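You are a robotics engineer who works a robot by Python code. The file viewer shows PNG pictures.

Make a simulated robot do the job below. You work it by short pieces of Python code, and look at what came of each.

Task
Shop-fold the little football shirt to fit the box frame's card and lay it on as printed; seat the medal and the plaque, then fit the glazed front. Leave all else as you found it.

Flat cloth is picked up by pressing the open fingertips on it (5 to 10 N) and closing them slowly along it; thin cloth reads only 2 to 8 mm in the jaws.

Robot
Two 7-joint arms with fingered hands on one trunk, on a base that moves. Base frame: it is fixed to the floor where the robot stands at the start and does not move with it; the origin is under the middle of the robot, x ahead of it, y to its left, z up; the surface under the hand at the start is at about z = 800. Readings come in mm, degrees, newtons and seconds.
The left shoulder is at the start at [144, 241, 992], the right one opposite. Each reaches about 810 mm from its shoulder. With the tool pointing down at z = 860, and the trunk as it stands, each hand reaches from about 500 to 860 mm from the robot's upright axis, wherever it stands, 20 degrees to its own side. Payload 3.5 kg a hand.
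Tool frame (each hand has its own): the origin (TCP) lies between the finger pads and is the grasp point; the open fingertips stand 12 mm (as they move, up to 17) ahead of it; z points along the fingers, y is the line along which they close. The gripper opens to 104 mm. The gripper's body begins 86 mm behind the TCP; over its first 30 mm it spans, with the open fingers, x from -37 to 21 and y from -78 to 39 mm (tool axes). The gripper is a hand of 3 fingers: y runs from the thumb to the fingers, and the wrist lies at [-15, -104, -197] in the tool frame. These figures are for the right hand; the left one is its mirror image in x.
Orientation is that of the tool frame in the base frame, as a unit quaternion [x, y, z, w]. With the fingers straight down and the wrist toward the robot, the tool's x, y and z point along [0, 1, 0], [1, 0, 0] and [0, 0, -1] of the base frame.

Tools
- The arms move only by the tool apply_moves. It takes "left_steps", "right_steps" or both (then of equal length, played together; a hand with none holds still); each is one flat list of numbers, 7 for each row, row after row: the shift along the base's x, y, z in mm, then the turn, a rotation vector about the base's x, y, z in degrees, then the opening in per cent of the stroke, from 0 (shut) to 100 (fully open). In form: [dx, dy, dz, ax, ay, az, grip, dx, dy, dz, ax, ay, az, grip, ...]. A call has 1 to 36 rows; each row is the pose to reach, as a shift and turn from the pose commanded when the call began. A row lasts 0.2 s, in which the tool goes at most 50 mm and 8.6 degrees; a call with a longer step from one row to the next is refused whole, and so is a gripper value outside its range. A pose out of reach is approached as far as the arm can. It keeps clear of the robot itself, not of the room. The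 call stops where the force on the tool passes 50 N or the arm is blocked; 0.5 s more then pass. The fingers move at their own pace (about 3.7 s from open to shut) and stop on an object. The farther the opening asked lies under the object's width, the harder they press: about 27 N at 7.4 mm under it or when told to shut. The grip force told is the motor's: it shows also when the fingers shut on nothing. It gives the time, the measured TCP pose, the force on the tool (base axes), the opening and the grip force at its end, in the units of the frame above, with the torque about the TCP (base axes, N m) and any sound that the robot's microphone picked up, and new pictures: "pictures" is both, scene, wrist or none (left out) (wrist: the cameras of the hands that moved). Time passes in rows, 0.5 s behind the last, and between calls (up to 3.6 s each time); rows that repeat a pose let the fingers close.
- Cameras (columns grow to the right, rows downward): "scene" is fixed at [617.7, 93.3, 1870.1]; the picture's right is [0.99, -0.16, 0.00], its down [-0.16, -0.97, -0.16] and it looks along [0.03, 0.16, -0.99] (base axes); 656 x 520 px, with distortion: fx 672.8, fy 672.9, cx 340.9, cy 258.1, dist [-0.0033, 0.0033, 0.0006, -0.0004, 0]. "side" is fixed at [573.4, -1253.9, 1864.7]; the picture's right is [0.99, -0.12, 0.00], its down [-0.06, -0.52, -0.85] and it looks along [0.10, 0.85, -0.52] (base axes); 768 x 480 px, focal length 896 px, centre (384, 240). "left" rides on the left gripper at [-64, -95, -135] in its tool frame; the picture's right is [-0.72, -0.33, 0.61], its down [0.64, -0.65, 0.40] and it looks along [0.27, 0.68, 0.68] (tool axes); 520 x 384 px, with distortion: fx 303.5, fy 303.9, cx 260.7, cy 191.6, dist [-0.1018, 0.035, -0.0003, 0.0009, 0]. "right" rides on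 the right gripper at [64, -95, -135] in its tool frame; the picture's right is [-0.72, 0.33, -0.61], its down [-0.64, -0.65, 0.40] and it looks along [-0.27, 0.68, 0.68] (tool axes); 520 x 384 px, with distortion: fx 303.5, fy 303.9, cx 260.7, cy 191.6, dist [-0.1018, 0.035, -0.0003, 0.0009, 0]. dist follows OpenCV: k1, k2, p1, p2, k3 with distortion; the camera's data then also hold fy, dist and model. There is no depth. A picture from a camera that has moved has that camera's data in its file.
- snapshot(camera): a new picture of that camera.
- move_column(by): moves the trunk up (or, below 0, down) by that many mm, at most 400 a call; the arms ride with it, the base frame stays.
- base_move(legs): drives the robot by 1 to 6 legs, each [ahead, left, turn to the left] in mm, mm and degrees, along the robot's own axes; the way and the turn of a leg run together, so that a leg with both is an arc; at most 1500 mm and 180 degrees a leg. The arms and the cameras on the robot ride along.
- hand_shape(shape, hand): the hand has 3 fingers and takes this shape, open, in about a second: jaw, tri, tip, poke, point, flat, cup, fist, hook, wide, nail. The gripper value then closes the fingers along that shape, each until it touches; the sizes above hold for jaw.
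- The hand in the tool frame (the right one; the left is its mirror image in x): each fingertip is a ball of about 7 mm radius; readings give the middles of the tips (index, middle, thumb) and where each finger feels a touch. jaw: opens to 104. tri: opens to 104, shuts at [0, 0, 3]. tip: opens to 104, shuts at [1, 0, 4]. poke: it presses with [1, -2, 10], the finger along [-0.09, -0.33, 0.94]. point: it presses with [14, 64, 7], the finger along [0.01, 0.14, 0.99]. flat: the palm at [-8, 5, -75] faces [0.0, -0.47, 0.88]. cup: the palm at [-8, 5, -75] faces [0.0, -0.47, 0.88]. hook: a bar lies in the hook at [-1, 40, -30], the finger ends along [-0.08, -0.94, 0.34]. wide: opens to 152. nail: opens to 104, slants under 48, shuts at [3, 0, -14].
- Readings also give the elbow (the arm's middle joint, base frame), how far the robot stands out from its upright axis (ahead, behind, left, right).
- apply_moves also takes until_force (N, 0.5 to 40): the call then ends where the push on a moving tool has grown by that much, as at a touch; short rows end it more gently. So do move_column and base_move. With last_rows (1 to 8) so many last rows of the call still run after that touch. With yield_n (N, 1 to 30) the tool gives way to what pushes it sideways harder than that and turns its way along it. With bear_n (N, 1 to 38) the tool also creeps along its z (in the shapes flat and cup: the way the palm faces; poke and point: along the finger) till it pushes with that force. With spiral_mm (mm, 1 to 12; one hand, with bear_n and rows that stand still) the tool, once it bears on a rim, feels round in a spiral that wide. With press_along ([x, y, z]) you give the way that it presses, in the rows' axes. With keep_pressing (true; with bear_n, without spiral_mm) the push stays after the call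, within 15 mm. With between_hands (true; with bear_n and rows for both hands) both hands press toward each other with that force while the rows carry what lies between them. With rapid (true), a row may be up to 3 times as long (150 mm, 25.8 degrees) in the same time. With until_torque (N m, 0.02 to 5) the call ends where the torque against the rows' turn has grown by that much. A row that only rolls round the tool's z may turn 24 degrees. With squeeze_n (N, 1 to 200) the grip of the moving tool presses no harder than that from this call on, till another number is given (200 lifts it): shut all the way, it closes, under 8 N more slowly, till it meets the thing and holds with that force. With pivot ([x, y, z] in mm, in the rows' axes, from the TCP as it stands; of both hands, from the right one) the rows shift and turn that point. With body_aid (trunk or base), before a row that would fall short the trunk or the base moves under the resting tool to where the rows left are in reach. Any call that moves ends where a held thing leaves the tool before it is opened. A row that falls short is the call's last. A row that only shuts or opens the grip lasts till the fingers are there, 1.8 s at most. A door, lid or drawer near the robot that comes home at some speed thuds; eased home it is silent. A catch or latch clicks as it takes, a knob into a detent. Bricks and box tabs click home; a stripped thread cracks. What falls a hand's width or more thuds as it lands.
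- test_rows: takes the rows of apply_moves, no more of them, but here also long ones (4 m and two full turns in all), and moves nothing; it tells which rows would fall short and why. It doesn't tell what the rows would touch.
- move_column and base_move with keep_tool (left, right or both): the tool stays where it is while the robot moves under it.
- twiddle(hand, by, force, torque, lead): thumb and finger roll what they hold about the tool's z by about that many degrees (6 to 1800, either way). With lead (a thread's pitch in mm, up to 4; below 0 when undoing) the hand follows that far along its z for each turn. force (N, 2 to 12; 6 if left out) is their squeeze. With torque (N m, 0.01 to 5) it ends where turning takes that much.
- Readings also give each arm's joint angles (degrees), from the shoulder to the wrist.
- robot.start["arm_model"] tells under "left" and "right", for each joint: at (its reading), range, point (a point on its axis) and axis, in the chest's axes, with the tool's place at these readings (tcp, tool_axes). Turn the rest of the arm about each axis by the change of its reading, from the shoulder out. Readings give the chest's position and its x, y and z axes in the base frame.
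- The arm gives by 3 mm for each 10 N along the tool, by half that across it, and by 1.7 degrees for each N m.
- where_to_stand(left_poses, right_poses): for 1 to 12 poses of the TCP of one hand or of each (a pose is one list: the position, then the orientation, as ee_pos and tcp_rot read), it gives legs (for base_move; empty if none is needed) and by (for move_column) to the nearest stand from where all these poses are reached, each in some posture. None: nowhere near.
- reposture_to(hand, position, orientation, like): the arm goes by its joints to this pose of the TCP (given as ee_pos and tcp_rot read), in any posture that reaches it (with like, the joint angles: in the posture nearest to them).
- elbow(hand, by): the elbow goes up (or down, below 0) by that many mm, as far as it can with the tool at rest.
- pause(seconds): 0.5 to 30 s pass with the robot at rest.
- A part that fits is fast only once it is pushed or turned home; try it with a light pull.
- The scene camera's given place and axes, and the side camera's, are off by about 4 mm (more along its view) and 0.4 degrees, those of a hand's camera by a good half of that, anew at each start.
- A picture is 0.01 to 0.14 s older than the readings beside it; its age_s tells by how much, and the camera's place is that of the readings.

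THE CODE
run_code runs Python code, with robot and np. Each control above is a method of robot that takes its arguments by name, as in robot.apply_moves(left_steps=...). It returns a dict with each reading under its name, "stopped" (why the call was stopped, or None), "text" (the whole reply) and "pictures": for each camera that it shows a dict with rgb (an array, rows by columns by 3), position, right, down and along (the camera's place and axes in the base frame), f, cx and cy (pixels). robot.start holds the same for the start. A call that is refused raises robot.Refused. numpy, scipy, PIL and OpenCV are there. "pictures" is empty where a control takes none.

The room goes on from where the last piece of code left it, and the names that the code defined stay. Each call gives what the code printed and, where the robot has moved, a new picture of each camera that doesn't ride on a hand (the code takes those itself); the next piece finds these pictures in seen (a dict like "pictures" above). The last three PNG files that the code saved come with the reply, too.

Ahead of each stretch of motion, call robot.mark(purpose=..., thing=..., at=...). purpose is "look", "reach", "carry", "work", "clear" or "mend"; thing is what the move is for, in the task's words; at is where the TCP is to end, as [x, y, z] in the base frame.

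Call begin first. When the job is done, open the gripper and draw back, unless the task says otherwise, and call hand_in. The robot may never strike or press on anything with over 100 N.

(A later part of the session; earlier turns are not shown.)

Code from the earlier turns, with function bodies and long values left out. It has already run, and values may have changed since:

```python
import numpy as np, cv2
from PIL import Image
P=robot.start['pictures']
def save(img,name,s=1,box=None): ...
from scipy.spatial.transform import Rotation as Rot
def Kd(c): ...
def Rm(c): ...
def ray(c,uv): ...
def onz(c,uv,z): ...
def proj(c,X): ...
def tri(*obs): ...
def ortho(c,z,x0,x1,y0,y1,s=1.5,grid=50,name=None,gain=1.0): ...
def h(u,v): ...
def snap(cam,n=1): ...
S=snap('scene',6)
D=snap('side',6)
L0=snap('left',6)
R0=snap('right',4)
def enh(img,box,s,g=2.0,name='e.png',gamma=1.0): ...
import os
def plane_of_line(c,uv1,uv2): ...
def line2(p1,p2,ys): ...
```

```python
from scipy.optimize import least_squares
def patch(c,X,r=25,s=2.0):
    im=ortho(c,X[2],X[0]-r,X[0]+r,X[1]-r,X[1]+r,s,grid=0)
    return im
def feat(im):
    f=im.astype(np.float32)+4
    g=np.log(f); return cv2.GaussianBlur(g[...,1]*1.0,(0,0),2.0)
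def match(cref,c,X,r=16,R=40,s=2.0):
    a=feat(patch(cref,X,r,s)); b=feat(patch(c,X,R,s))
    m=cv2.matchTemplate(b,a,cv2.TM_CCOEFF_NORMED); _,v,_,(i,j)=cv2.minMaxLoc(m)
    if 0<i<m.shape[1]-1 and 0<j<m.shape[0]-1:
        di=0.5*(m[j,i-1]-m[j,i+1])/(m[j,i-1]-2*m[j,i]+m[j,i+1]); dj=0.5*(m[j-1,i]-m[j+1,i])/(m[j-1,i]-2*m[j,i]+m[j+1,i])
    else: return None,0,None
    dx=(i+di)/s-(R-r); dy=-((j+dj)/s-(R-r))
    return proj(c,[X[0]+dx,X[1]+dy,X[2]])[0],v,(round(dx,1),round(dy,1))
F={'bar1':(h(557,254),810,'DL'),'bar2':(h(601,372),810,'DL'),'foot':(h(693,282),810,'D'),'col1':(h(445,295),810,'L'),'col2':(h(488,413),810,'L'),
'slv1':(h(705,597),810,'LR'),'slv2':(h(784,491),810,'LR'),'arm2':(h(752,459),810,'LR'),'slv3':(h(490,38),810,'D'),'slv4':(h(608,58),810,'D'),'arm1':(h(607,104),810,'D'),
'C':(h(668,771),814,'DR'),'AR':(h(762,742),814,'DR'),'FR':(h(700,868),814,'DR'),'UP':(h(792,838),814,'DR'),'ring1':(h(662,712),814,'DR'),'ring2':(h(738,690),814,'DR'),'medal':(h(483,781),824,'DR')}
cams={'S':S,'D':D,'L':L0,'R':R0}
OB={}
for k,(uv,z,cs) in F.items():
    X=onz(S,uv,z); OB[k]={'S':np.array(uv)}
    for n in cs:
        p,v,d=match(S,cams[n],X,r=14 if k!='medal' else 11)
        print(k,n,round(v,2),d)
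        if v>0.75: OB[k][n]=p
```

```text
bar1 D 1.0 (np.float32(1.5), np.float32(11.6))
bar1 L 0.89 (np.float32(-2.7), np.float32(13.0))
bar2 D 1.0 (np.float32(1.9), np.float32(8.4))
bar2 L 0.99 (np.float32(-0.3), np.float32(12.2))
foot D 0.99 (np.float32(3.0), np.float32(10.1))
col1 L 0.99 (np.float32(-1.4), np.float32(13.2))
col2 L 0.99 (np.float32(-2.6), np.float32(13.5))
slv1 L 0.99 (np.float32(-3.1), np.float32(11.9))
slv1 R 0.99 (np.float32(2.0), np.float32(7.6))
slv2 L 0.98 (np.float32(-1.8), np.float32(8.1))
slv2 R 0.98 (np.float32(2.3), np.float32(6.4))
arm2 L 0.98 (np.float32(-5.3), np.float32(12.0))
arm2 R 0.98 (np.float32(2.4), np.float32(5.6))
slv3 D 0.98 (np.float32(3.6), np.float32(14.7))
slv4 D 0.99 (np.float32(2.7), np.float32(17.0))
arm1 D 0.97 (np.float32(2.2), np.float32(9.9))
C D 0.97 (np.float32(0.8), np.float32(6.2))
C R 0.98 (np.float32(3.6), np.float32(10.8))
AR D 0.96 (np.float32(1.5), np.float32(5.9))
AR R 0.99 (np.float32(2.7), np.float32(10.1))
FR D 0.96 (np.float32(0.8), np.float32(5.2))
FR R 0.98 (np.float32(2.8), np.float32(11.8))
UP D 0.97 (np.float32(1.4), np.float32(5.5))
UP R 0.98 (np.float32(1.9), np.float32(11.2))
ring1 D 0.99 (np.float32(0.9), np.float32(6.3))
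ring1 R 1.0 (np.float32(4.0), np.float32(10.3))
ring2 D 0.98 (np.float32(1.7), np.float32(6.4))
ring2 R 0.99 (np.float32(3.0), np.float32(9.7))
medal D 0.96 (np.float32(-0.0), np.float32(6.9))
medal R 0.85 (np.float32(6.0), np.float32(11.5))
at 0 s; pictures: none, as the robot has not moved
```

```python
def adj(c,p):
    c2=dict(c); R=Rm(c)@Rot.from_rotvec(np.radians(p[3:6])).as_matrix().T
    c2['position']=np.array(c['position'])+p[:3]; c2['right'],c2['down'],c2['along']=R; return c2
OB['box1']={'S':np.array(h(529,702)),'D':np.array(h(528,600)),'R':np.array(h(72,352))}
OB['box2']={'S':np.array(h(845,604)),'D':np.array(h(777,564)),'R':np.array(h(325,110))}
OB['hem']={'D':np.array(h(947,514)),'L':np.array(h(478,116))}
keys=list(OB); cn=['S','D','L','R']
X0=np.array([tri(*[(cams[n],uv) for n,uv in OB[k].items()])[0] for k in keys])
shirtk=[k for k in keys if k in('bar1','bar2','foot','col1','col2','slv1','slv2','arm2','slv3','slv4','arm1','hem')]
cardk=['C','AR','FR','UP','ring1','ring2']
def res(v):
    cp=v[:24].reshape(4,6); X=v[24:-2].reshape(-1,3); zs,zc=v[-2:]
    r=[]
    cc={n:adj(cams[n],cp[i]) for i,n in enumerate(cn)}
    for i,n in enumerate(cn):
        sp,sa=(3,0.3) if n in 'SD' else (1.7,0.17)
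        r+=list(cp[i,:3]/sp)+list(cp[i,3:]/sa)
    for i,k in enumerate(keys):
        for n,uv in OB[k].items():
            r+=list((proj(cc[n],X[i])[0]-uv)/(0.8 if k in('box1','box2','hem','medal') else 0.4))
        if k in shirtk: r.append((X[i,2]-zs)/1.0)
        if k in cardk: r.append((X[i,2]-zc)/0.2)
    r.append((X[keys.index('box1'),2]-X[keys.index('box2'),2])/0.2)
    return np.array(r)
sol=least_squares(res,np.r_[np.zeros(24),X0.ravel(),810,814],loss='soft_l1')
CP=sol.x[:24].reshape(4,6); print(CP.round(2),sol.x[-2:],sol.cost)
XF=dict(zip(keys,sol.x[24:-2].reshape(-1,3)))
for k in keys: print(k,XF[k].round(1))
cov=np.linalg.inv(sol.jac.T@sol.jac); print(np.sqrt(np.diag(cov))[-8:])
```

```text
[[ 1.69 -0.33  2.94  0.58 -0.13 -0.33]
 [ 0.02  1.87  0.25 -0.16  0.05 -0.16]
 [ 1.44  0.4  -3.53  0.09  0.01  0.11]
 [-4.25 -0.9   0.87 -0.01  0.05  0.08]] [800.45749346 806.209971  ] 21.085325875504633
bar1 [583.9 513.1 800.2]
bar2 [605.  405.  801.3]
foot [692.4 469.3 800.7]
col1 [486.9 492.6 800.4]
col2 [507.7 386.9 800. ]
slv1 [657.6 207.2 800.5]
slv2 [735.1 281.  801.1]
arm2 [714.8 312.4 799.5]
slv3 [557.2 715.4 800.5]
slv4 [654.  680.1 801. ]
arm1 [646.5 638.5 800. ]
C [606.1  77.7 806.2]
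AR [682.3  87.4 806.2]
FR [618.3   1.2 806.2]
UP [692.3  11.6 806.2]
ring1 [609.  123.4 806.2]
ring2 [670.7 130.3 806.2]
medal [464.6  94.  817. ]
box1 [514.7 145.1 880.7]
box2 [756.2 174.5 880.7]
hem [968.3 365.7 800.3]
[2.83100905 2.39333063 2.72173873 3.72602175 3.05320981 3.03870054
 2.93224022 2.47855493]
at 0 s; pictures: none, as the robot has not moved
```

```python
def fixS(c): return adj(c,CP[0])
def fixD(c): return adj(c,CP[1])
Sc,Dc,Lc,Rc=[adj(cams[n],CP[i]) for i,n in enumerate(cn)]
def rotm(a): a=np.radians(a); return np.array([[np.cos(a),-np.sin(a)],[np.sin(a),np.cos(a)]])
def orthoF(c,z,org,ang,u0,u1,v0,v1,s=2,grid=20,name=None,gain=1.5,gamma=1.0,al=0.2):
    us=u0+(np.arange(int((u1-u0)*s))+0.5)/s; vs=v1-(np.arange(int((v1-v0)*s))+0.5)/s
    U,V=np.meshgrid(us,vs); XY=np.stack([U.ravel(),V.ravel()],1)@rotm(ang).T+np.array(org[:2])
    uv=proj(c,np.c_[XY,np.full(len(XY),z)])
    im=cv2.remap(c['rgb'],uv[:,0].reshape(U.shape).astype(np.float32),uv[:,1].reshape(U.shape).astype(np.float32),cv2.INTER_CUBIC)
    im=np.ascontiguousarray((255*np.clip(im*(gain/255),0,1)**gamma).astype(np.uint8))
    if grid:
        ov=im.copy()
        gu=range(int(np.ceil(u0/grid))*grid,int(u1),grid); gv=range(int(np.ceil(v0/grid))*grid,int(v1),grid)
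        for g in gu: u=int((g-u0)*s); cv2.line(ov,(u,0),(u,im.shape[0]),(0,255,255),1)
        for g in gv: v=int((v1-g)*s); cv2.line(ov,(0,v),(im.shape[1],v),(0,255,255),1)
        im=cv2.addWeighted(im,1-al,ov,al,0)
        for g in gu: cv2.putText(im,str(g),(int((g-u0)*s)+2,12),0,0.38,(255,255,0),1)
        for g in gv: cv2.putText(im,str(g),(2,int((v1-g)*s)-2),0,0.38,(255,255,0),1)
    if name: Image.fromarray(im).save(name)
    return im
so=(XF['col1'][:2]+XF['col2'][:2])/2
for a,b in [('col1','col2'),('bar1','bar2'),('slv3','slv1'),('slv4','slv2'),('arm1','arm2')]:
    d=XF[a]-XF[b]; print(a,np.degrees(np.arctan2(d[1],d[0]))-90,np.linalg.norm(d),(XF[a]+XF[b])/2)
sa=11.4
a=orthoF(Sc,800,so,sa,-40,500,-300,300,1.8,name='o1.png')
b=orthoF(Dc,800,so,sa,-40,500,-300,300,1.8,name='o2.png')
bo=np.array([650,10.]);ba=7.0
a=orthoF(Sc,806,bo,ba,-160,160,-200,180,2.2);b=orthoF(Rc,806,bo,ba,-160,160,-200,180,2.2)
Image.fromarray(np.hstack([a,b])).save('o3.png')
```

```text
col1 11.13417744421254 107.76687700213898 [497.28894329 439.72383121 800.19811109]
bar1 11.01448814460612 110.10492687433894 [594.4400473  459.02583899 800.7573291 ]
slv3 11.165938855918554 518.0075623703975 [607.40064594 461.32426461 800.51461112]
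slv4 11.495171813463429 407.26234290414584 [694.56289638 480.55877664 801.08161915]
arm1 11.825528383237511 333.19511979756965 [680.64191551 475.43235763 799.72024667]
at 0 s; pictures: o1.png, o2.png, o3.png
```

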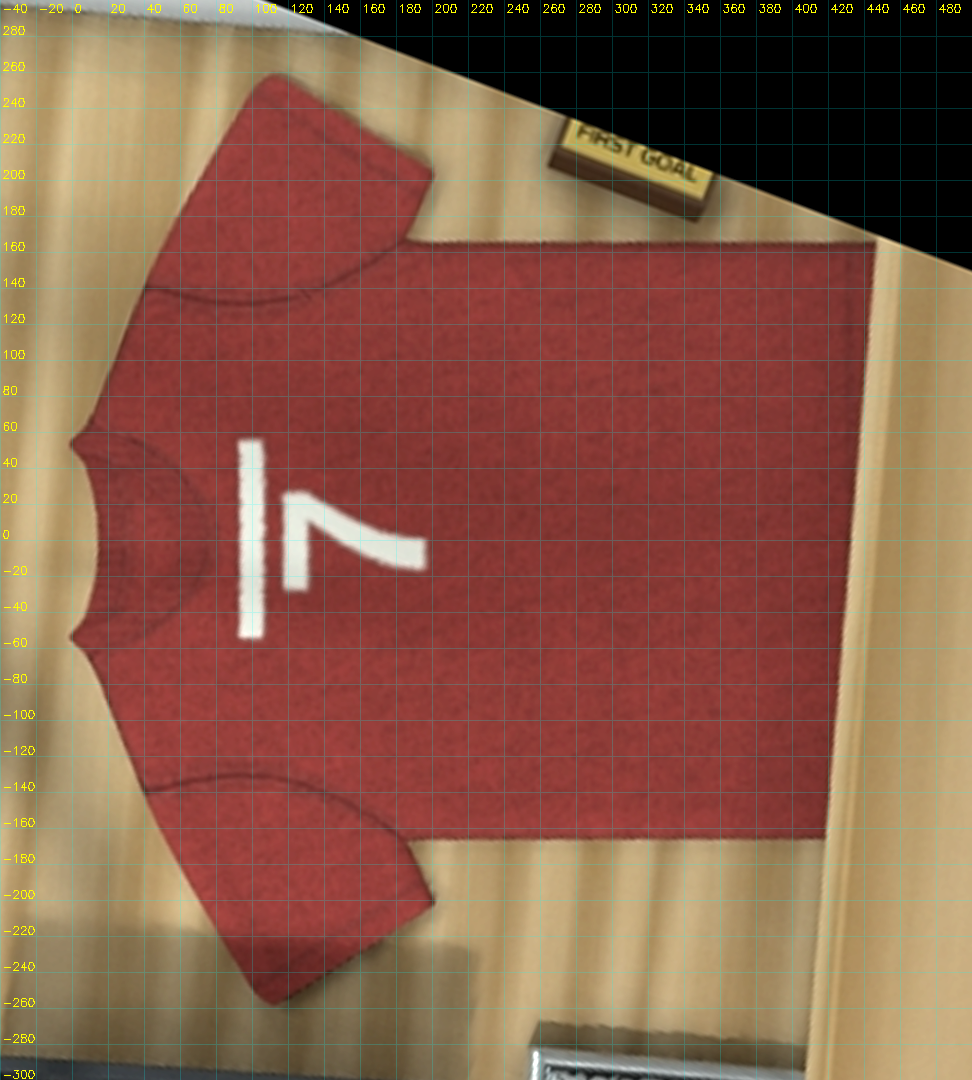

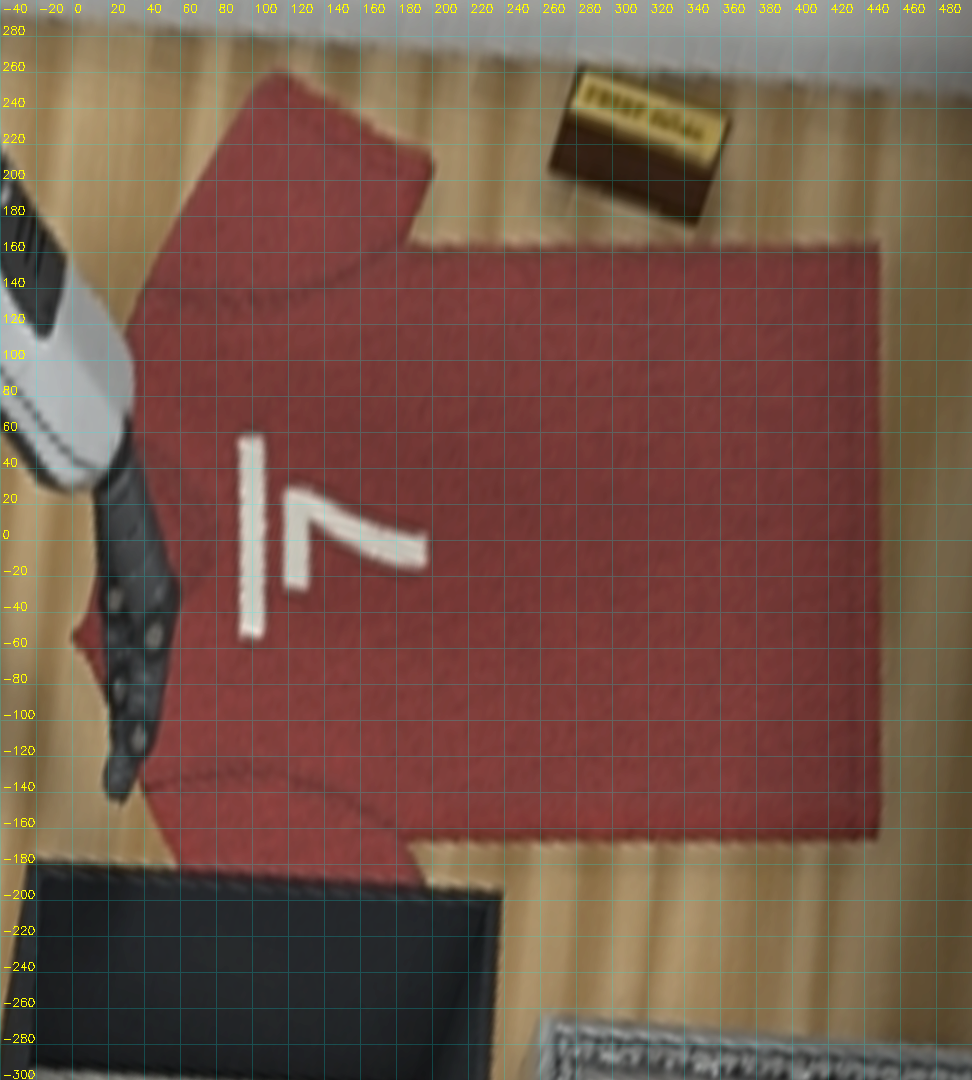

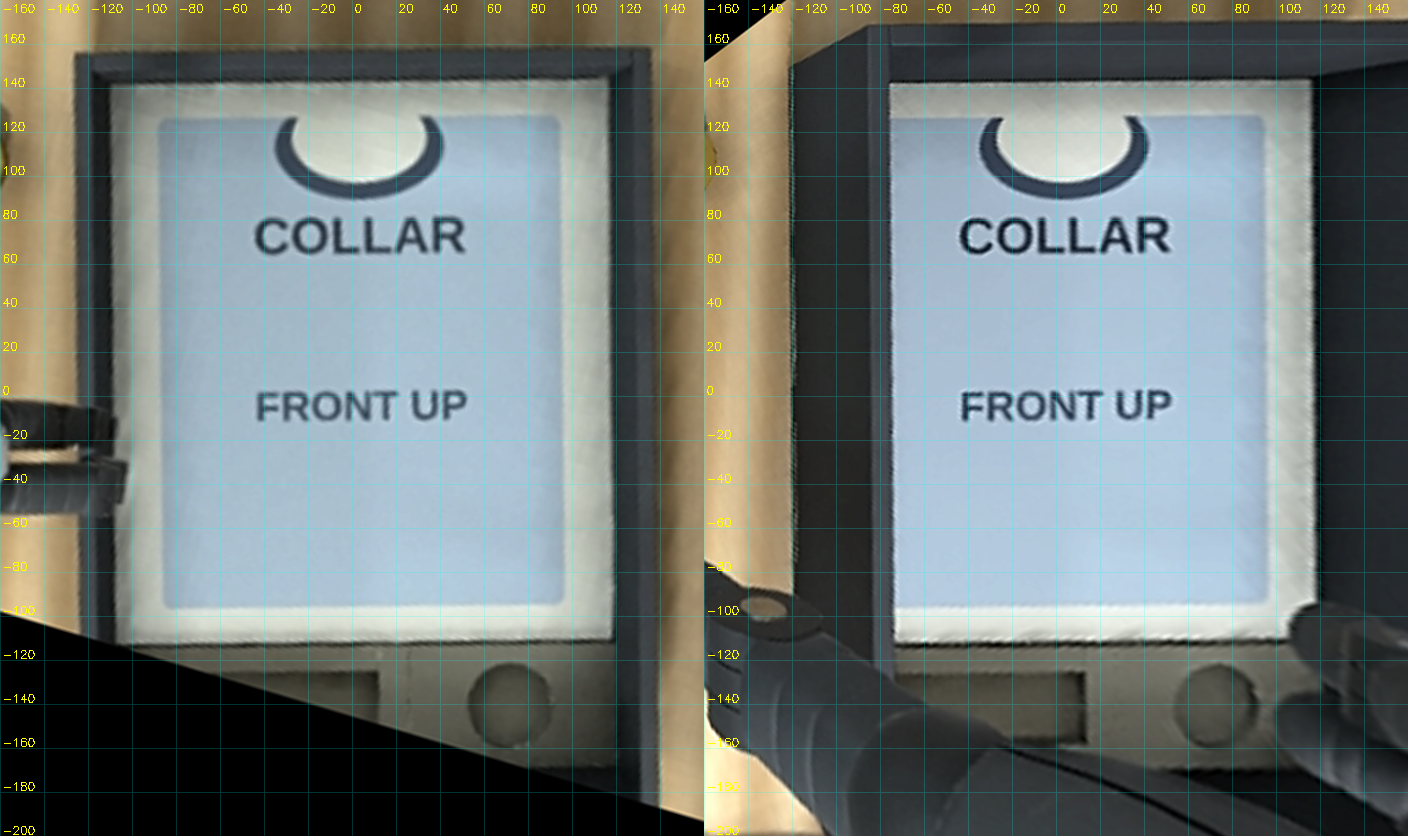

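```python
AM=robot.start['arm_model']
def fk(side,q):
    m=AM[side]; T=np.eye(4); pts=[]
    for i in range(7):
        a=np.array(m['axis'][i]);a=a/np.linalg.norm(a);p=np.array(m['point'][i])
        pts.append(T[:3,:3]@p+T[:3,3])
        R=Rot.from_rotvec(a*np.radians(q[i]-m['at'][i])).as_matrix()
        Ti=np.eye(4);Ti[:3,:3]=R;Ti[:3,3]=p-R@p; T=T@Ti
    Rt=T[:3,:3]@np.array(m['tool_axes']).T
    return T[:3,:3]@np.array(m['tcp'])+T[:3,3],Rt,np.array(pts)
st=robot.start
Cp=np.array(st['chest position']);Cr=np.array(st['chest axes']).T
for s_ in ('left','right'):
    p,R,pts=fk(s_,st[s_+'_joint angles']); print(Cp+Cr@p,(pts@Cr.T+Cp).round())
    print([round(np.linalg.norm(fk(s_,[0,0,0,e,0,0,0])[2][5]-pts[1])) for e in (2,10,20,30,45,60,90,120,144)])
    print(fk(s_,[0,0,0,0,0,0,0]))
# wall, table edge
def T_(p): return (np.array(p[:2])-bo)@rotm(7.2)
for uv in [h(265,72),h(530,0),h(455,830),h(500,1020)]: p=onz(Sc,uv,799);print(p.round(),T_(p).round())
for uv in [h(412,391),h(944,336),h(1100,560),h(474,955)]: p=onz(Dc,uv,799);print(p.round(),T_(p).round())
enh(S['rgb'],(0,240,300,520),3.5,2.2,'e1.png',0.8)
enh(D['rgb'],(0,100,300,480),2.6,2.2,'e2.png',0.8)
enh(R0['rgb'],(0,264,260,384),4,2.5,'e3.png',0.7)
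r=robot.test_rows(right_steps=[100,100,-100,0,0,45,50]); print(r)
```

```text
[354.52536631 404.4768791  987.06033883] [[ 144.  174.  992.]
 [ 144.  240.  992.]
 [ 122.  328.  985.]
 [  87.  538.  991.]
 [ 143.  517. 1063.]
 [ 251.  420. 1185.]
 [ 284.  420. 1141.]]
[581, 583, 581, 575, 558, 531, 451, 340, 235]
(array([ -15.616515  ,  225.38097761, -800.46834151]), array([[-2.63241781e-04,  7.98535509e-01, -6.02003021e-01],
       [ 1.00000149e+00,  2.90869451e-04, -4.41566810e-05],
       [ 7.10496027e-05, -6.02001600e-01, -7.98535090e-01]]), array([[  20.        ,  173.5       ,    0.        ],
       [  20.        ,  240.5       ,    0.        ],
       [  19.93723992,  240.50530524,  -90.50533704],
       [  48.55304878,  240.50325985, -301.63692037],
       [  19.75602529,  240.48185936, -390.72716102],
       [  19.71580503,  240.48358397, -580.07110304],
       [  19.73103911,  240.42365715, -635.04824536]]))
[ 495.9141551   -1.1799104 1030.4709703] [[ 144. -174.  992.]
 [ 144. -240.  992.]
 [ 213. -264. 1046.]
 [ 378. -292. 1179.]
 [ 397. -204. 1207.]
 [ 392.  -16. 1228.]
 [ 425.  -16. 1184.]]
[581, 583, 581, 575, 558, 531, 451, 340, 235]
(array([ -15.35389696, -225.32656131, -800.36984866]), array([[ 1.30750558e-05,  7.98617542e-01, -6.01910418e-01],
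       [ 1.00000014e+00,  1.12885457e-04,  2.73314305e-04],
       [ 2.63523282e-04, -6.01910540e-01, -7.98617595e-01]]), array([[  20.        , -173.5       ,    0.        ],
       [  20.        , -240.5       ,    0.        ],
       [  19.97537672, -240.49226088,  -90.47236779],
       [  48.65831053, -240.46479683, -301.62811257],
       [  19.95640638, -240.45784058, -390.69090306],
       [  19.95005118, -240.48244767, -580.03769959],
       [  19.97907398, -240.46633825, -635.04478002]]))
[362. 717. 799.] [-197.  738.]
[596. 746. 799.] [ 39. 737.]
[435.  61. 799.] [-207.   77.]
[449. -85. 799.] [-211.  -69.]
[372. 723. 799.] [-186.  743.]
[1053.  789.  799.] [498. 722.]
[1111.  260.  799.] [489. 190.]
[ 464. -221.  799.] [-213. -205.]
{'stopped': None, 'text': 'every row is in reach\nright fingertips at the last pose, as now bent (base frame): [[633.0, 144.0, 927.0], [645.0, 133.0, 926.0], [554.0, 57.0, 928.0]]', 'every row is in reach': '', 'right fingertips at the last pose, as now bent (base frame)': [[633.0, 144.0, 927.0], [645.0, 133.0, 926.0], [554.0, 57.0, 928.0]], 'pictures': {}}
at 0 s; pictures: scene, side, e1.png, e2.png, e3.png
```

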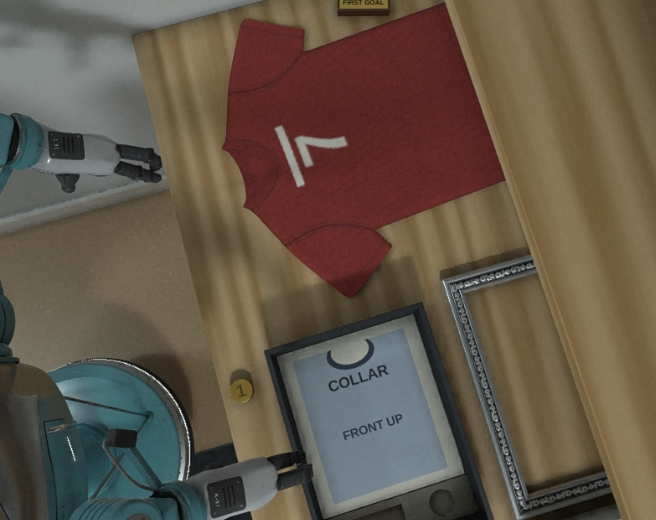

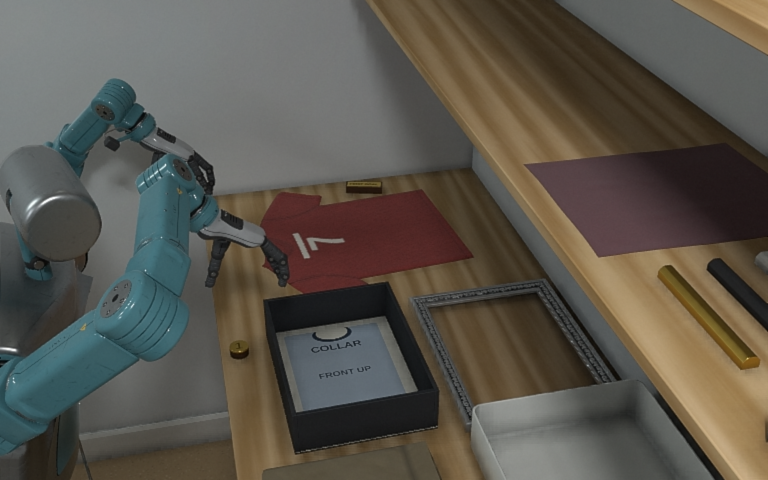

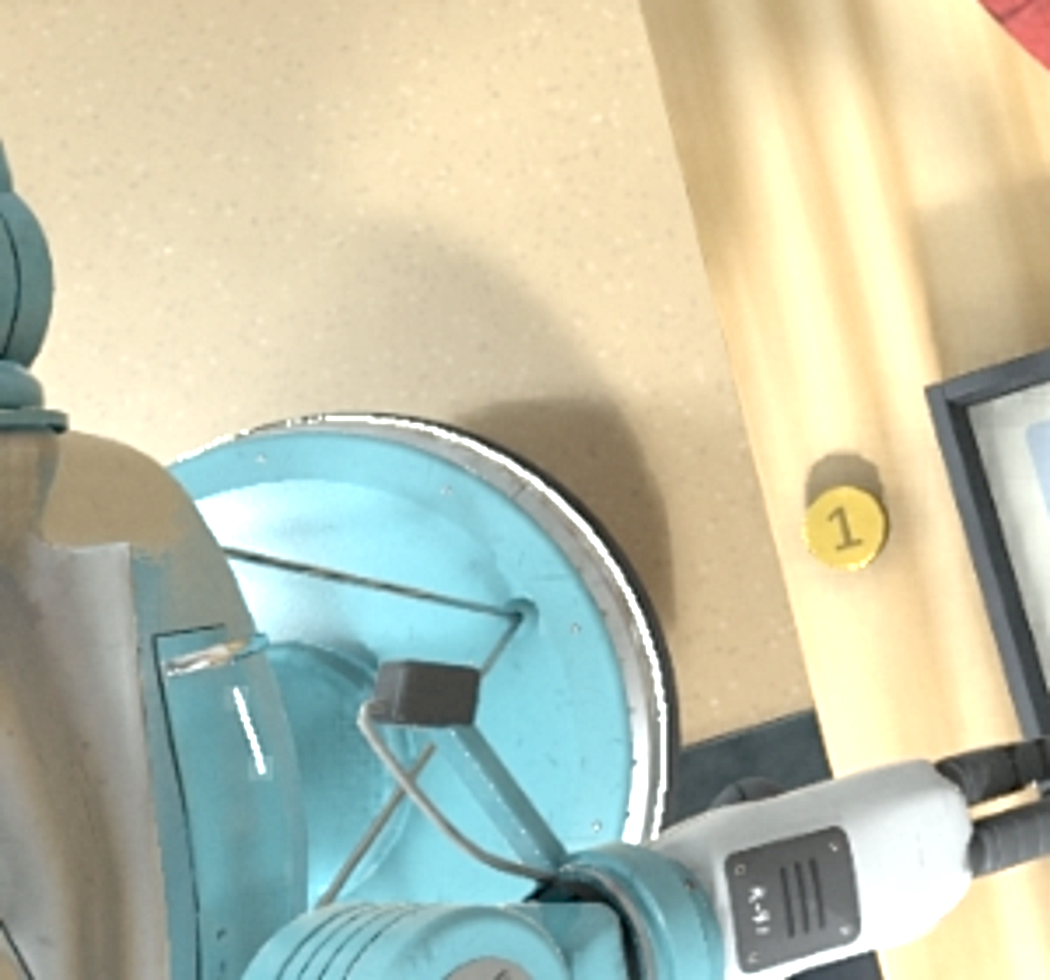

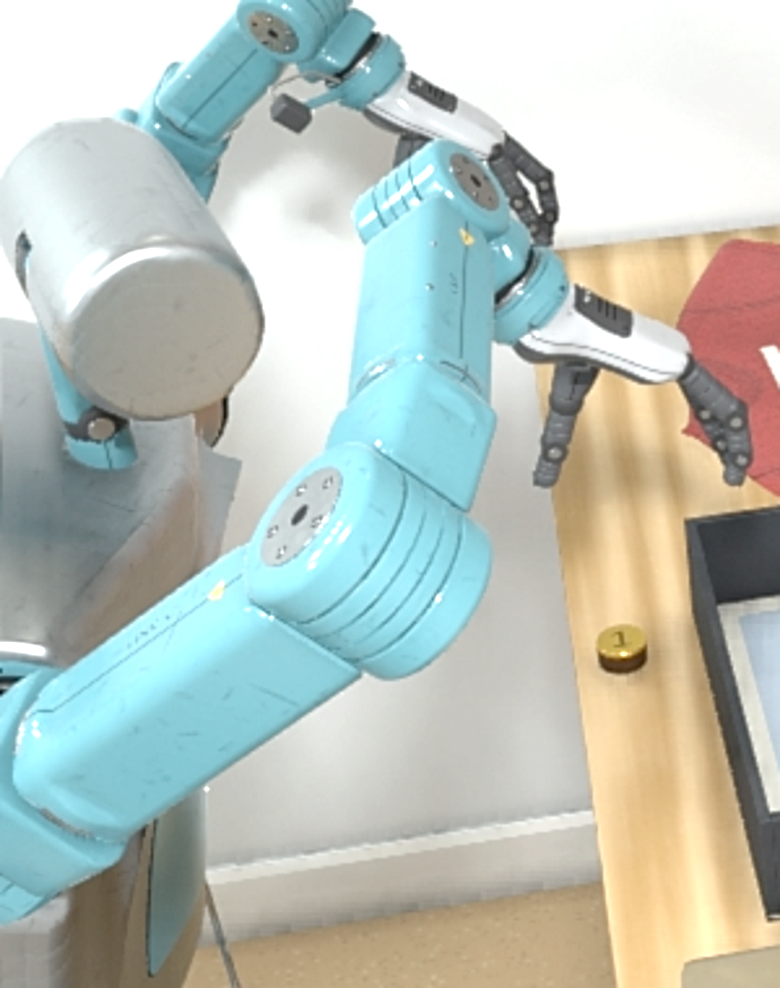

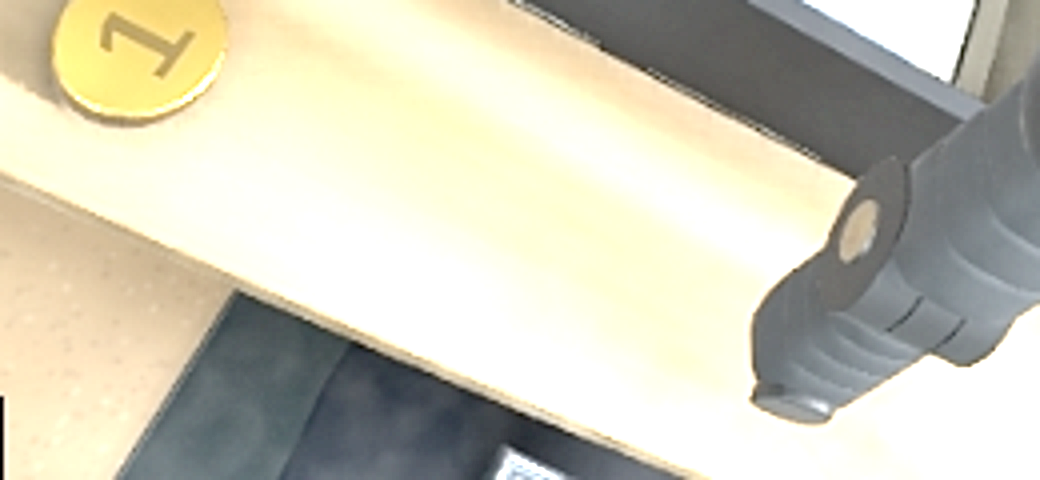

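```python
p1=plane_of_line(Sc,(680/3.5,240+748/3.5),(815/3.5,240+710/3.5)); p2=plane_of_line(Rc,(236/4,264+292/4),(116/4,264+478/4))
for x in (250,350): print(np.linalg.solve(np.array([p1[0],p2[0],[1,0,0]]),[p1[1],p2[1],x]).round())
sa=11.3
eu=np.array([np.cos(np.radians(sa)),np.sin(np.radians(sa)),0]);ev=np.array([-eu[1],eu[0],0])
def SH(u,v,z): return np.r_[so,z]+u*eu+v*ev
def ori(yaw,tilt=0,roll=0):
    # tool y along heading 'yaw'; tilt>0: fingers point forward (wrist low); roll about tool y
    R0_=np.array([[0,1,0],[1,0,0],[0,0,-1.]]).T
    return Rot.from_euler('z',yaw,degrees=True)*Rot.from_euler('y',-tilt,degrees=True)*Rot.from_euler('x',roll,degrees=True)*Rot.from_matrix(R0_)
def pose(p,R): return [float(x) for x in p]+[float(x) for x in R.as_quat()]
A=SH(42,-92,810);B=SH(430,-92,810);print(A,B)
print(robot.where_to_stand(left_poses=[pose(A,ori(101.3))],right_poses=[pose(B,ori(101.3))])['text'])
print(robot.where_to_stand(right_poses=[pose(A,ori(101.3))],left_poses=[pose(B,ori(-78.7))])['text'])
print(robot.where_to_stand(left_poses=[pose(A,ori(-78.7))],right_poses=[pose(B,ori(101.3))])['text'])
```

```text
[ 250.  -54. -172.]
[ 350.  -44. -178.]
[556.50180422 357.73702069 810.        ] [936.98029173 433.76412465 810.        ]
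legs: None
by: None
legs: [[300.0, 300.0, 0.0], [0.0, 0.0, -30.0]]
by: 200.0
legs: [[300.0, 300.0, 0.0], [0.0, 0.0, 60.0]]
by: 200.0
at 0 s; pictures: scene, side
```

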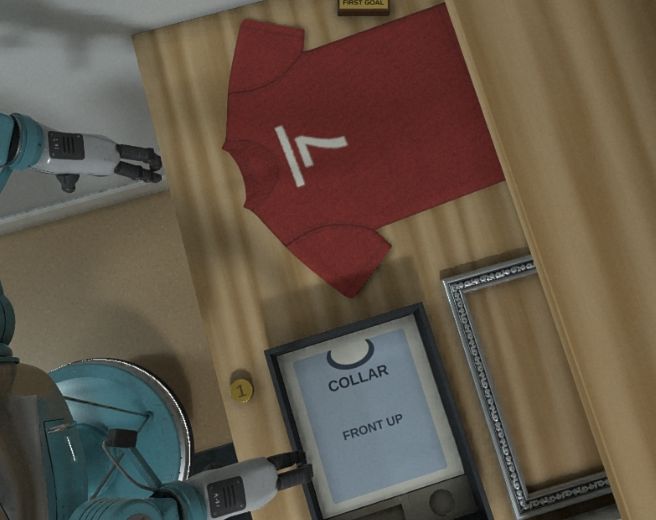

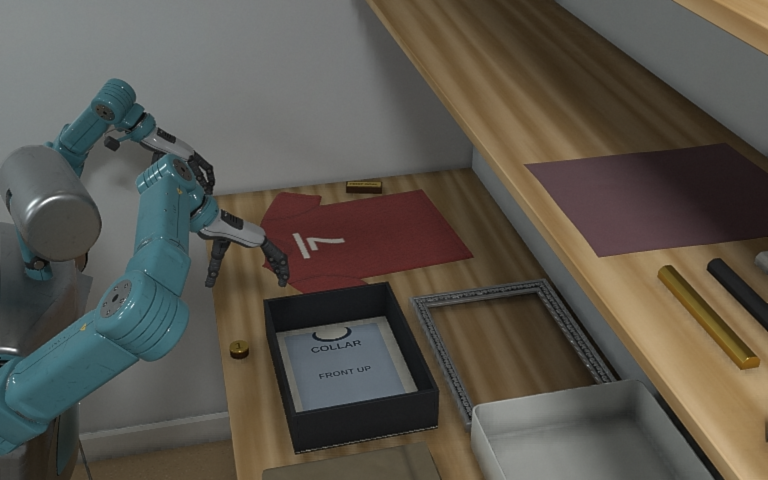

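```python
def ony(c,uv,y): o,v=ray(c,uv); return o+v*(y-o[1])/v[1]
for uv in [(92,277),(85,310),(79,405),(72,450),(58,475),(100,230),(30,147)]: print(uv,ony(Dc,uv,0).round(),ony(Dc,uv,-130).round())
for uv in [(86,470),(75,425),(50,375),(20,364)]: print(uv,onz(Sc,uv,1000).round(),onz(Sc,uv,800).round())
print(line2(plane_of_line(Sc,h(888,0),h(1242,1036)),plane_of_line(Dc,h(730,0),h(1455,958)),[-200,100,400,700]))
o,v=ray(Rc,(480,9)); 
for t in (600,700,800,900): p=o+t*v;print(p.round(),T_(p).round())
# analytic-ish IK with swivel
def rotax(a,ang): return Rot.from_rotvec(np.array(a,float)/np.linalg.norm(a)*ang).as_matrix()
RNG=np.array(AM['left']['range'])
SH0={s_:fk(s_,[0]*7) for s_ in ('left','right')}
def axes0(side):
    m=AM[side];T=np.eye(3);out=[]
    for i in range(7):
        a=np.array(m['axis'][i]);out.append((T@a).round(2));T=T@rotax(a,np.radians(-m['at'][i]))
    return out
print(axes0('left'),axes0('right'))
```

```text
(92, 277) [ 250.    0. 1052.] [ 283. -130. 1136.]
(85, 310) [228.   0. 988.] [ 264. -130. 1079.]
(79, 405) [183.   0. 784.] [ 223. -130.  896.]
(72, 450) [152.   0. 678.] [ 195. -130.  801.]
(58, 475) [116.   0. 619.] [ 163. -130.  748.]
(100, 230) [ 277.    0. 1138.] [ 307. -130. 1214.]
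(30, 147) [ 200.    0. 1287.] [ 239. -130. 1347.]
(86, 470) [ 286.   29. 1000.] [210.  15. 800.]
(75, 425) [ 278.   86. 1000.] [200.  85. 800.]
(50, 375) [ 253.  153. 1000.] [169. 167. 800.]
(20, 364) [ 216.  174. 1000.] [124. 192. 800.]
[array([ 825.9, -200. , 1345. ]), array([ 792.3,  100. , 1342.9]), array([ 758.7,  400. , 1340.9]), array([ 725. ,  700. , 1338.8])]
[ 972. -111. 1189.] [ 304. -161.]
[1067. -140. 1193.] [ 395. -202.]
[1163. -170. 1197.] [ 486. -242.]
[1258. -199. 1201.] [ 577. -283.]
[array([ 0., -1.,  0.]), array([ 1.,  0., -0.]), array([ 0., -0.,  1.]), array([ 0., -1., -0.]), array([ 0., -0.,  1.]), array([ 0., -1., -0.]), array([ 0., -0.,  1.])] [array([ 0., -1.,  0.]), array([-1.,  0.,  0.]), array([ 0.,  0., -1.]), array([-0., -1., -0.]), array([-0.,  0., -1.]), array([ 0., -1., -0.]), array([-0.,  0., -1.])]
at 0 s; pictures: none, as the robot has not moved
```

```python
def Rx(a):c,s=np.cos(a),np.sin(a);return np.array([[1,0,0],[0,c,-s],[0,s,c]])
def Ry(a):c,s=np.cos(a),np.sin(a);return np.array([[c,0,s],[0,1,0],[-s,0,c]])
def Rz(a):c,s=np.cos(a),np.sin(a);return np.array([[c,-s,0],[s,c,0],[0,0,1]])
E0=np.array([28.6,0,-301.6]);F0=np.array([-28.7,0,-278.4]);SHO=np.array([20,240.5,0.])
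RT0=np.array([[0,0.7986,-0.602],[1,0,0],[0,-0.602,-0.7986]])
WT=np.array([15.1,-104.4,-197.3]);MY=np.diag([1,-1.,1]);MX=np.diag([-1.,1,1])
q4s=np.radians(np.linspace(12,144,400));d4=np.array([np.linalg.norm(E0+Ry(-q)@F0) for q in q4s])
def ik_all(side,p,R,n=72):
    # p,R in chest frame -> list of (swivel,q,elbow,wrist)
    if side=='right': p=MY@p;R=MY@R@MX
    W=p+R@WT; d=W-SHO; L=np.linalg.norm(d)
    if L>d4[0] or L<d4[-1]: return None
    q4=np.interp(-L,-d4,q4s); w0=E0+Ry(-q4)@F0; a0=w0/np.linalg.norm(w0); b0=E0-a0*(E0@a0); b0/=np.linalg.norm(b0)
    M0=np.array([a0,b0,np.cross(a0,b0)]).T
    a=d/L; r1=np.array([0,0,-1.])-a*(-a[2]); r1/=np.linalg.norm(r1); r2=np.cross(a,r1)
    ph=np.linspace(0,2*np.pi,n,endpoint=False); b=np.cos(ph)[:,None]*r1+np.sin(ph)[:,None]*r2
    M=np.stack([np.tile(a,(n,1)),b,np.cross(a,b)],2); Rs=M@M0.T
    e=Rot.from_matrix(Rs).as_euler('YXZ',degrees=True)
    Rw=np.transpose(Rs@Ry(-q4),(0,2,1))@(R@RT0.T)
    w=Rot.from_matrix(Rw).as_euler('ZYZ',degrees=True)
    wrap=lambda x:(x+180)%360-180
    El=SHO+Rs@E0; out=[]
    for sb in (0,1):
        q1,q2,q3=(-e[:,0],e[:,1],e[:,2]) if sb==0 else (-e[:,0]+180,180-e[:,1],wrap(e[:,2]+180))
        q1=(q1+120)%360-120
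        for wb in (0,1):
            q5,q6,q7=(w[:,0],-w[:,1],w[:,2]) if wb==0 else (wrap(w[:,0]+180),w[:,1],wrap(w[:,2]+180))
            Q=np.stack([q1,q2,q3,np.full(n,np.degrees(q4)),q5,q6,q7],1)
            mg=np.minimum(Q-RNG[:,0],RNG[:,1]-Q).min(1)
            out.append((Q,mg))
    if side=='right': El=El@MY;W=MY@W
    return np.degrees(ph),El,W,out,L
for s_ in ('left','right'):
    q=st[s_+'_joint angles'];p,R,pts=fk(s_,q);ph,El,W,out,L=ik_all(s_,p,R,720)
    i=np.argmin(np.linalg.norm(El-pts[3],axis=1)); print(q,[o[0][i].round() for o in out if o[1][i]>0],ph[i])
def chest(b,cp=Cp,cr=Cr):
    Z=Rz(np.radians(b[2])); return np.array([b[0],b[1],0])+Z@cp,Z@cr
def roomclear(X,r):
    X=np.atleast_2d(X);T=(X[:,:2]-bo)@rotm(7.2);z=X[:,2]
    def boxd(lo,hi): Pp=np.c_[T,z]; return np.linalg.norm(np.maximum(np.maximum(np.array(lo)-Pp,Pp-np.array(hi)),0),axis=1)
    d=np.min([boxd([-212,-2000,740],[500,740,799]),boxd([-122,-180,799],[126,152,881]),boxd([150,-2000,1340],[500,740,1375]),732-T[:,1],490-T[:,0],boxd([170,-500,799],[480,-190,900])],0)
    return d-r
def selfclear(X,r):  # chest frame; rough torso + head
    X=np.atleast_2d(X)
    def cap(a,b,R):
        a=np.array(a,float);b=np.array(b,float);t=np.clip((X-a)@(b-a)/((b-a)@(b-a)),0,1);return np.linalg.norm(X-a-t[:,None]*(b-a),axis=1)-R
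    return np.min([cap([20,60,0],[20,60,-250],110),cap([20,-60,0],[20,-60,-250],110),cap([10,-70,215],[10,70,215],80)],0)-r
def evalpose(side,b,p,R,cp=Cp,cr=Cr,n=72):
    c,Rc_=chest(b,cp,cr); r=ik_all(side,Rc_.T@(p-c),Rc_.T@R,n)
    if r is None: return None
    ph,El,W,out,L=r; sh=SHO*[1,1 if side=='left' else -1,1]
    mg=np.max([o[1] for o in out],0)
    t=np.array([0.5,0.75,1])[:,None,None]; t2=np.array([0.33,0.66,1])[:,None,None]
    pts=np.concatenate([sh+(El-sh)*t,El+(W-El)*t2],0).reshape(-1,3)
    rc=roomclear(pts@Rc_.T+c,50).reshape(6,-1).min(0); sc=selfclear(pts,45).reshape(6,-1).min(0)
    return dict(ph=ph,mg=mg,rc=rc,sc=sc,El=El@Rc_.T+c,W=Rc_@W+c,L=L,out=out)
def score(e):
    if e is None: return -99
    return float(min(np.max(np.minimum(np.minimum(e['mg']*3,e['rc']),e['sc'])),(580-e['L'])*1.5))
def trunkclear(b):
    pts=np.array([[200,0],[195,90],[195,-90],[168,165],[168,-165],[110,190],[110,-190],[-60,190],[-60,-190]])@rotm(b[2]).T+b[:2]
    T=(pts-bo)@rotm(7.2); return (-212+0.02*np.clip(T[:,1],0,700)-T[:,0]).min()
def plan1(cfg,vf,du,uA=45,uB=410):
    near,far=('left','right') if cfg=='RH' else ('right','left')
    yaw={'left':sa-90,'right':sa+90}
    out=[]
    for side,u in((near,uA),(far,uB)):
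        sg=1 if side=='right' else -1
        out+=[(side,SH(u,-92,810),ori(yaw[side]).as_matrix()),
          (side,SH(u+du,vf+19,1155),ori(yaw[side],38 if side==far else 25).as_matrix()),
          (side,SH(u+du,vf+185,985),ori(yaw[side],10).as_matrix()),
          (side,SH(u+du,vf,812),ori(yaw[side],20*sg).as_matrix())]
    return out
best=[]
for cfg,hs,vfs in (('RH',range(20,80,10),(-230,-180)),('LH',range(-50,0,10),(-140,))):
  for vf in vfs:
    pl=plan1(cfg,vf,-30)
    for hd in hs:
      for by in range(0,460,40):
        b=np.array([200.,by,hd]); b[0]+=trunkclear(b)-15
        sc=[]
        for s_,p,R in pl:
            sc.append(score(evalpose(s_,b,p,R,n=36)))
            if sc[-1]<-40: break
        best.append((min(sc),cfg,vf,b.round(),np.round(sc)))
best.sort(key=lambda x:-x[0])
for x in best[:12]: print(x)
```

```text
[-51.4, 75.2, 126.5, 133.2, 106.3, -100.1, 31.5] [array([ -52.,   75.,  127.,  133.,  106., -100.,   31.]), array([ -52.,   75.,  127.,  133.,  -74.,  100., -149.]), array([ 128.,  105.,  -53.,  133.,  106., -100.,   31.]), array([ 128.,  105.,  -53.,  133.,  -74.,  100., -149.])] 25.0
[148.4, 15.1, -83.8, 102.4, 92.4, -96.1, 87.5] [array([148.,  15., -84., 102.,  92., -96.,  87.]), array([148.,  15., -84., 102., -88.,  96., -93.])] 131.0
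(26.67437986921084, 'LH', -140, array([142., 440., -30.]), array([67., 75., 34., 31., 66., 44., 27., 50.]))
(26.673657251351756, 'LH', -140, array([156., 400., -20.]), array([87., 96., 51., 31., 60., 35., 27., 31.]))
(26.67340196449595, 'LH', -140, array([160., 360., -20.]), array([75., 85., 34., 31., 69., 36., 27., 53.]))
(14.495178283813026, 'LH', -140, array([146., 400., -30.]), array([49., 73., 14., 31., 75., 44., 27., 73.]))
(12.283488484689812, 'LH', -140, array([164., 320., -20.]), array([56., 84., 12., 31., 73., 33., 27., 71.]))
(10.593463358545534, 'LH', -140, array([176., 320., -10.]), array([89., 97., 30., 31., 41., 11., 27., 27.]))
(7.148828024431566, 'LH', -140, array([180., 280., -10.]), array([75., 89., 26., 31., 45.,  7., 27., 44.]))
(6.1961331710562035, 'LH', -140, array([171., 360., -10.]), array([ 88., 105.,  38.,  31.,  33.,  10.,  27.,   6.]))
(5.092453577610286, 'LH', -140, array([152., 440., -20.]), array([98., 99., 67., 31., 47., 30., 27.,  5.]))
(-0.473914787743297, 'LH', -140, array([184., 240., -10.]), array([55., 80.,  4., 31., 44., -0., 22., 58.]))
(-1.5538774021803192, 'RH', -180, array([173., 120.,  50.]), array([63., 53., 58.,  3., 25., 12., -2., 84.]))
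(-3.662617796576317, 'RH', -230, array([178.,  80.,  50.]), array([74., 47., 78., -4.,  2.,  6., -1., 84.]))
at 0 s; pictures: none, as the robot has not moved
```

```python
from scipy.spatial.transform import Slerp
from scipy.interpolate import PchipInterpolator, CubicSpline
ST=dict(robot.start); GR={'left':100.,'right':100.}; LOG=[]
def upd(r,show=True):
    for k,v in r.items():
        if k!='pictures': ST[k]=v
    LOG.append({k:v for k,v in r.items() if k!='pictures'})
    if show: print(r['text'])
    return r
def cur(s): return np.array(ST[s+'_ee_pos'],float),Rot.from_quat(ST[s+'_tcp_rot'])
def base(): return np.array(ST['robot x, y, heading'],float)
def path(s,wps,n,ease=True,start=None,ts=None):
    # wps: [(p,R,g)], smooth path through them in n rows -> list of absolute poses
    p0,R0_=start if start else cur(s)
    Ps=np.array([p0]+[w[0] for w in wps],float); Rs=[R0_]+[w[1] for w in wps]; G=[GR[s]]+[w[2] for w in wps]
    if ts is None:
        d=[max(np.linalg.norm(Ps[i+1]-Ps[i])/50,np.degrees((Rs[i+1]*Rs[i].inv()).magnitude())/8.6,1e-3) for i in range(len(wps))]
        ts=np.r_[0,np.cumsum(d)]/np.sum(d)
    t=np.arange(1,n+1)/n
    if ease:
        a=min(0.3,3/n); v=1/(1-a)
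        t=np.where(t<a,v*t*t/(2*a),np.where(t>1-a,1-v*(1-t)**2/(2*a),v*(t-a/2)))
    t=np.clip(t,0,1)
    Pp=PchipInterpolator(ts,Ps)(t); Rr=Slerp(ts,Rot.concatenate(Rs))(t); g=np.interp(t,ts,G)
    return [(Pp[i],Rr[i],g[i]) for i in range(n)]
def rows(s,poses,start=None):
    p0,R0_=start if start else cur(s); out=[]
    for p,R,g in poses: out+=list(np.array(p)-p0)+list(np.degrees((R*R0_.inv()).as_rotvec()))+[float(np.clip(g,0,100))]
    return [round(float(x),2) for x in out]
def play(L=None,R=None,test=False,show=True,**kw):
    a={}
    if L: a['left_steps']=rows('left',L)
    if R: a['right_steps']=rows('right',R)
    if test:
        r=robot.test_rows(**a); print(r['text']); return r
    r=robot.apply_moves(**a,**kw)
    if L: GR['left']=L[-1][2]
    if R: GR['right']=R[-1][2]
    return upd(r,show)
def rel(b,p,R,b0=None):
    # pose which, at the present stand b0, equals (p,R) at stand b
    b0=base() if b0 is None else b0
    Z=Rot.from_euler('z',b0[2]-b[2],degrees=True)
    return Z.apply(np.array(p)-[b[0],b[1],0])+[b0[0],b0[1],0],Z*R
def leg(b,b0=None):
    b0=base() if b0 is None else b0; th=b[2]-b0[2]
    d=(np.array(b[:2])-b0[:2])@rotm(b0[2]+th/2); d=d/np.sinc(np.radians(th/2)/np.pi)
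    return [round(float(d[0]),1),round(float(d[1]),1),round(float(th),1)]
def showpose(side,b,p,R,cp=None,cr=None):
    e=evalpose(side,b,np.array(p),R.as_matrix(),Cp if cp is None else cp,Cr if cr is None else cr,n=24)
    if e is None: print(side,'unreachable');return
    print(side,np.round(p),'L',round(e['L']),'W',e['W'].round(),'|',' '.join('%d:(%d,%d,%d)'%(e['ph'][i],e['mg'][i],e['rc'][i],e['sc'][i]) for i in range(24) if e['mg'][i]>0 and e['sc'][i]>-10))
B1=np.array([155.,350,-20]); print(trunkclear(B1),leg(B1))
for s_,p,R in plan1('LH',-145,-30): showpose(s_,B1,p,Rot.from_matrix(R))
uA,uB=45,410
pL,RL=rel(B1,SH(uB-15,-92,900),ori(sa-90)); pR,RR=rel(B1,SH(uA,-92,920),ori(sa+90)); print(pL,pR)
Lp=path('left',[(pL,RL,45)],18); Rp=path('right',[(pR,RR,45)],18)
play(Lp,Rp,test=True)
for s_,p,R in plan1('LH',-145,-30):
    p2,R2=rel(B1,p,Rot.from_matrix(R)); 
    mid=(pL,RL,45) if s_=='left' else (pR,RR,45)
    print(s_,p.round(),robot.test_rows(**{s_+'_steps':rows(s_,[mid,(p2,R2,45)])})['text'].split('\n')[:-1])
```

```text
21.026773039349706 [94.9, 372.5, -20.1]
right [559. 358. 810.] L 428 W [ 595.  259. 1007.] | 29:(0,-39,15) 45:(8,-42,35) 59:(14,-21,51) 74:(19,-10,62) 90:(22,24,68) 105:(23,71,70) 119:(22,92,69) 135:(20,109,64) 149:(15,112,55) 165:(9,112,37) 180:(2,112,0)
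right [ 537.  319. 1155.] L 487 W [ 586.  148. 1290.] | 45:(8,106,44) 59:(16,126,60) 74:(23,152,74) 90:(23,152,84) 105:(30,152,92) 119:(22,152,95) 135:(13,152,92) 149:(4,152,80)
right [504. 482. 985.] L 468 W [ 546.  350. 1161.] | 90:(1,94,21) 105:(5,136,31) 119:(8,172,37) 135:(10,206,40) 149:(9,226,23) 165:(6,226,-3)
right [540. 300. 812.] L 386 W [588. 141. 962.] | 14:(2,-38,31) 29:(14,-34,57) 45:(27,-33,78) 59:(35,-12,95) 74:(35,-1,105) 90:(35,22,110) 105:(35,30,110) 119:(35,30,106) 135:(24,30,97) 149:(13,30,84) 165:(3,30,68)
left [917. 430. 810.] L 539 W [ 912.  535. 1007.] | 0:(9,41,121) 14:(14,49,129) 29:(21,63,136) 45:(28,78,142) 59:(36,64,146) 74:(43,56,148) 90:(45,56,148) 105:(25,64,146) 119:(7,78,142) 135:(1,98,136) 210:(9,114,94) 224:(21,114,87) 239:(18,114,82) 254:(15,114,79) 270:(9,114,80) 285:(5,108,82) 299:(1,83,88) 315:(0,63,95) 330:(1,49,103) 344:(4,41,112)
left [ 895.  391. 1155.] L 562 W [ 870.  593. 1246.] | 0:(20,43,133) 14:(26,43,137) 29:(31,43,141) 45:(36,43,144) 59:(31,43,145) 74:(24,43,144) 90:(17,43,142) 105:(6,43,139) 119:(1,43,135) 194:(13,43,107) 210:(11,43,103) 224:(6,43,100) 239:(3,43,99) 254:(0,43,99) 285:(0,43,105) 299:(2,43,110) 315:(5,43,115) 330:(10,43,121) 344:(15,43,127)
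left [862. 553. 985.] L 532 W [ 850.  691. 1161.] | 14:(4,15,157) 29:(12,-7,161) 45:(19,-23,164) 59:(25,-33,165) 74:(30,-35,164) 90:(25,-29,161) 105:(19,-15,157) 119:(12,4,151) 135:(5,29,145) 180:(9,31,122) 194:(14,31,116) 210:(7,31,110)
left [898. 372. 812.] L 550 W [ 907.  405. 1033.] | 0:(3,68,95) 14:(6,72,104) 29:(10,83,112) 45:(16,99,118) 59:(22,120,123) 74:(28,135,125) 90:(35,135,126) 105:(35,135,125) 119:(19,135,121) 135:(3,135,116) 210:(0,135,74) 224:(12,135,66) 239:(8,135,60) 254:(6,135,57) 270:(6,135,56) 285:(7,135,58) 299:(8,112,62) 315:(4,93,69) 330:(2,78,77) 344:(1,70,86)
[673.69256582 330.46217911 900.        ] [374.94978677 148.10880796 920.        ]
every row is in reach
left fingertips at the last pose, as now bent (base frame): [[699.0, 278.0, 897.0], [714.0, 286.0, 896.0], [643.0, 381.0, 898.0]]
right fingertips at the last pose, as now bent (base frame): [[340.0, 194.0, 917.0], [354.0, 204.0, 916.0], [406.0, 98.0, 918.0]]
right [559. 358. 810.] ['every row is in reach']
right [ 537.  319. 1155.] ['every row is in reach']
right [504. 482. 985.] ['every row is in reach']
right [540. 300. 812.] ['every row is in reach']
left [917. 430. 810.] ['every row is in reach']
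left [ 895.  391. 1155.] ['every row is in reach']
left [862. 553. 985.] ['every row is in reach']
left [898. 372. 812.] ['left hand would fall short: row 2 (row 2: joint 2 at its end (1 is at the shoulder); short by 6.0 mm and 1.0 degrees; another posture of the arm reaches the last pose; with body_aid the robot looks for a place from which the rows are in reach)']
at 0 s; pictures: scene, side
```

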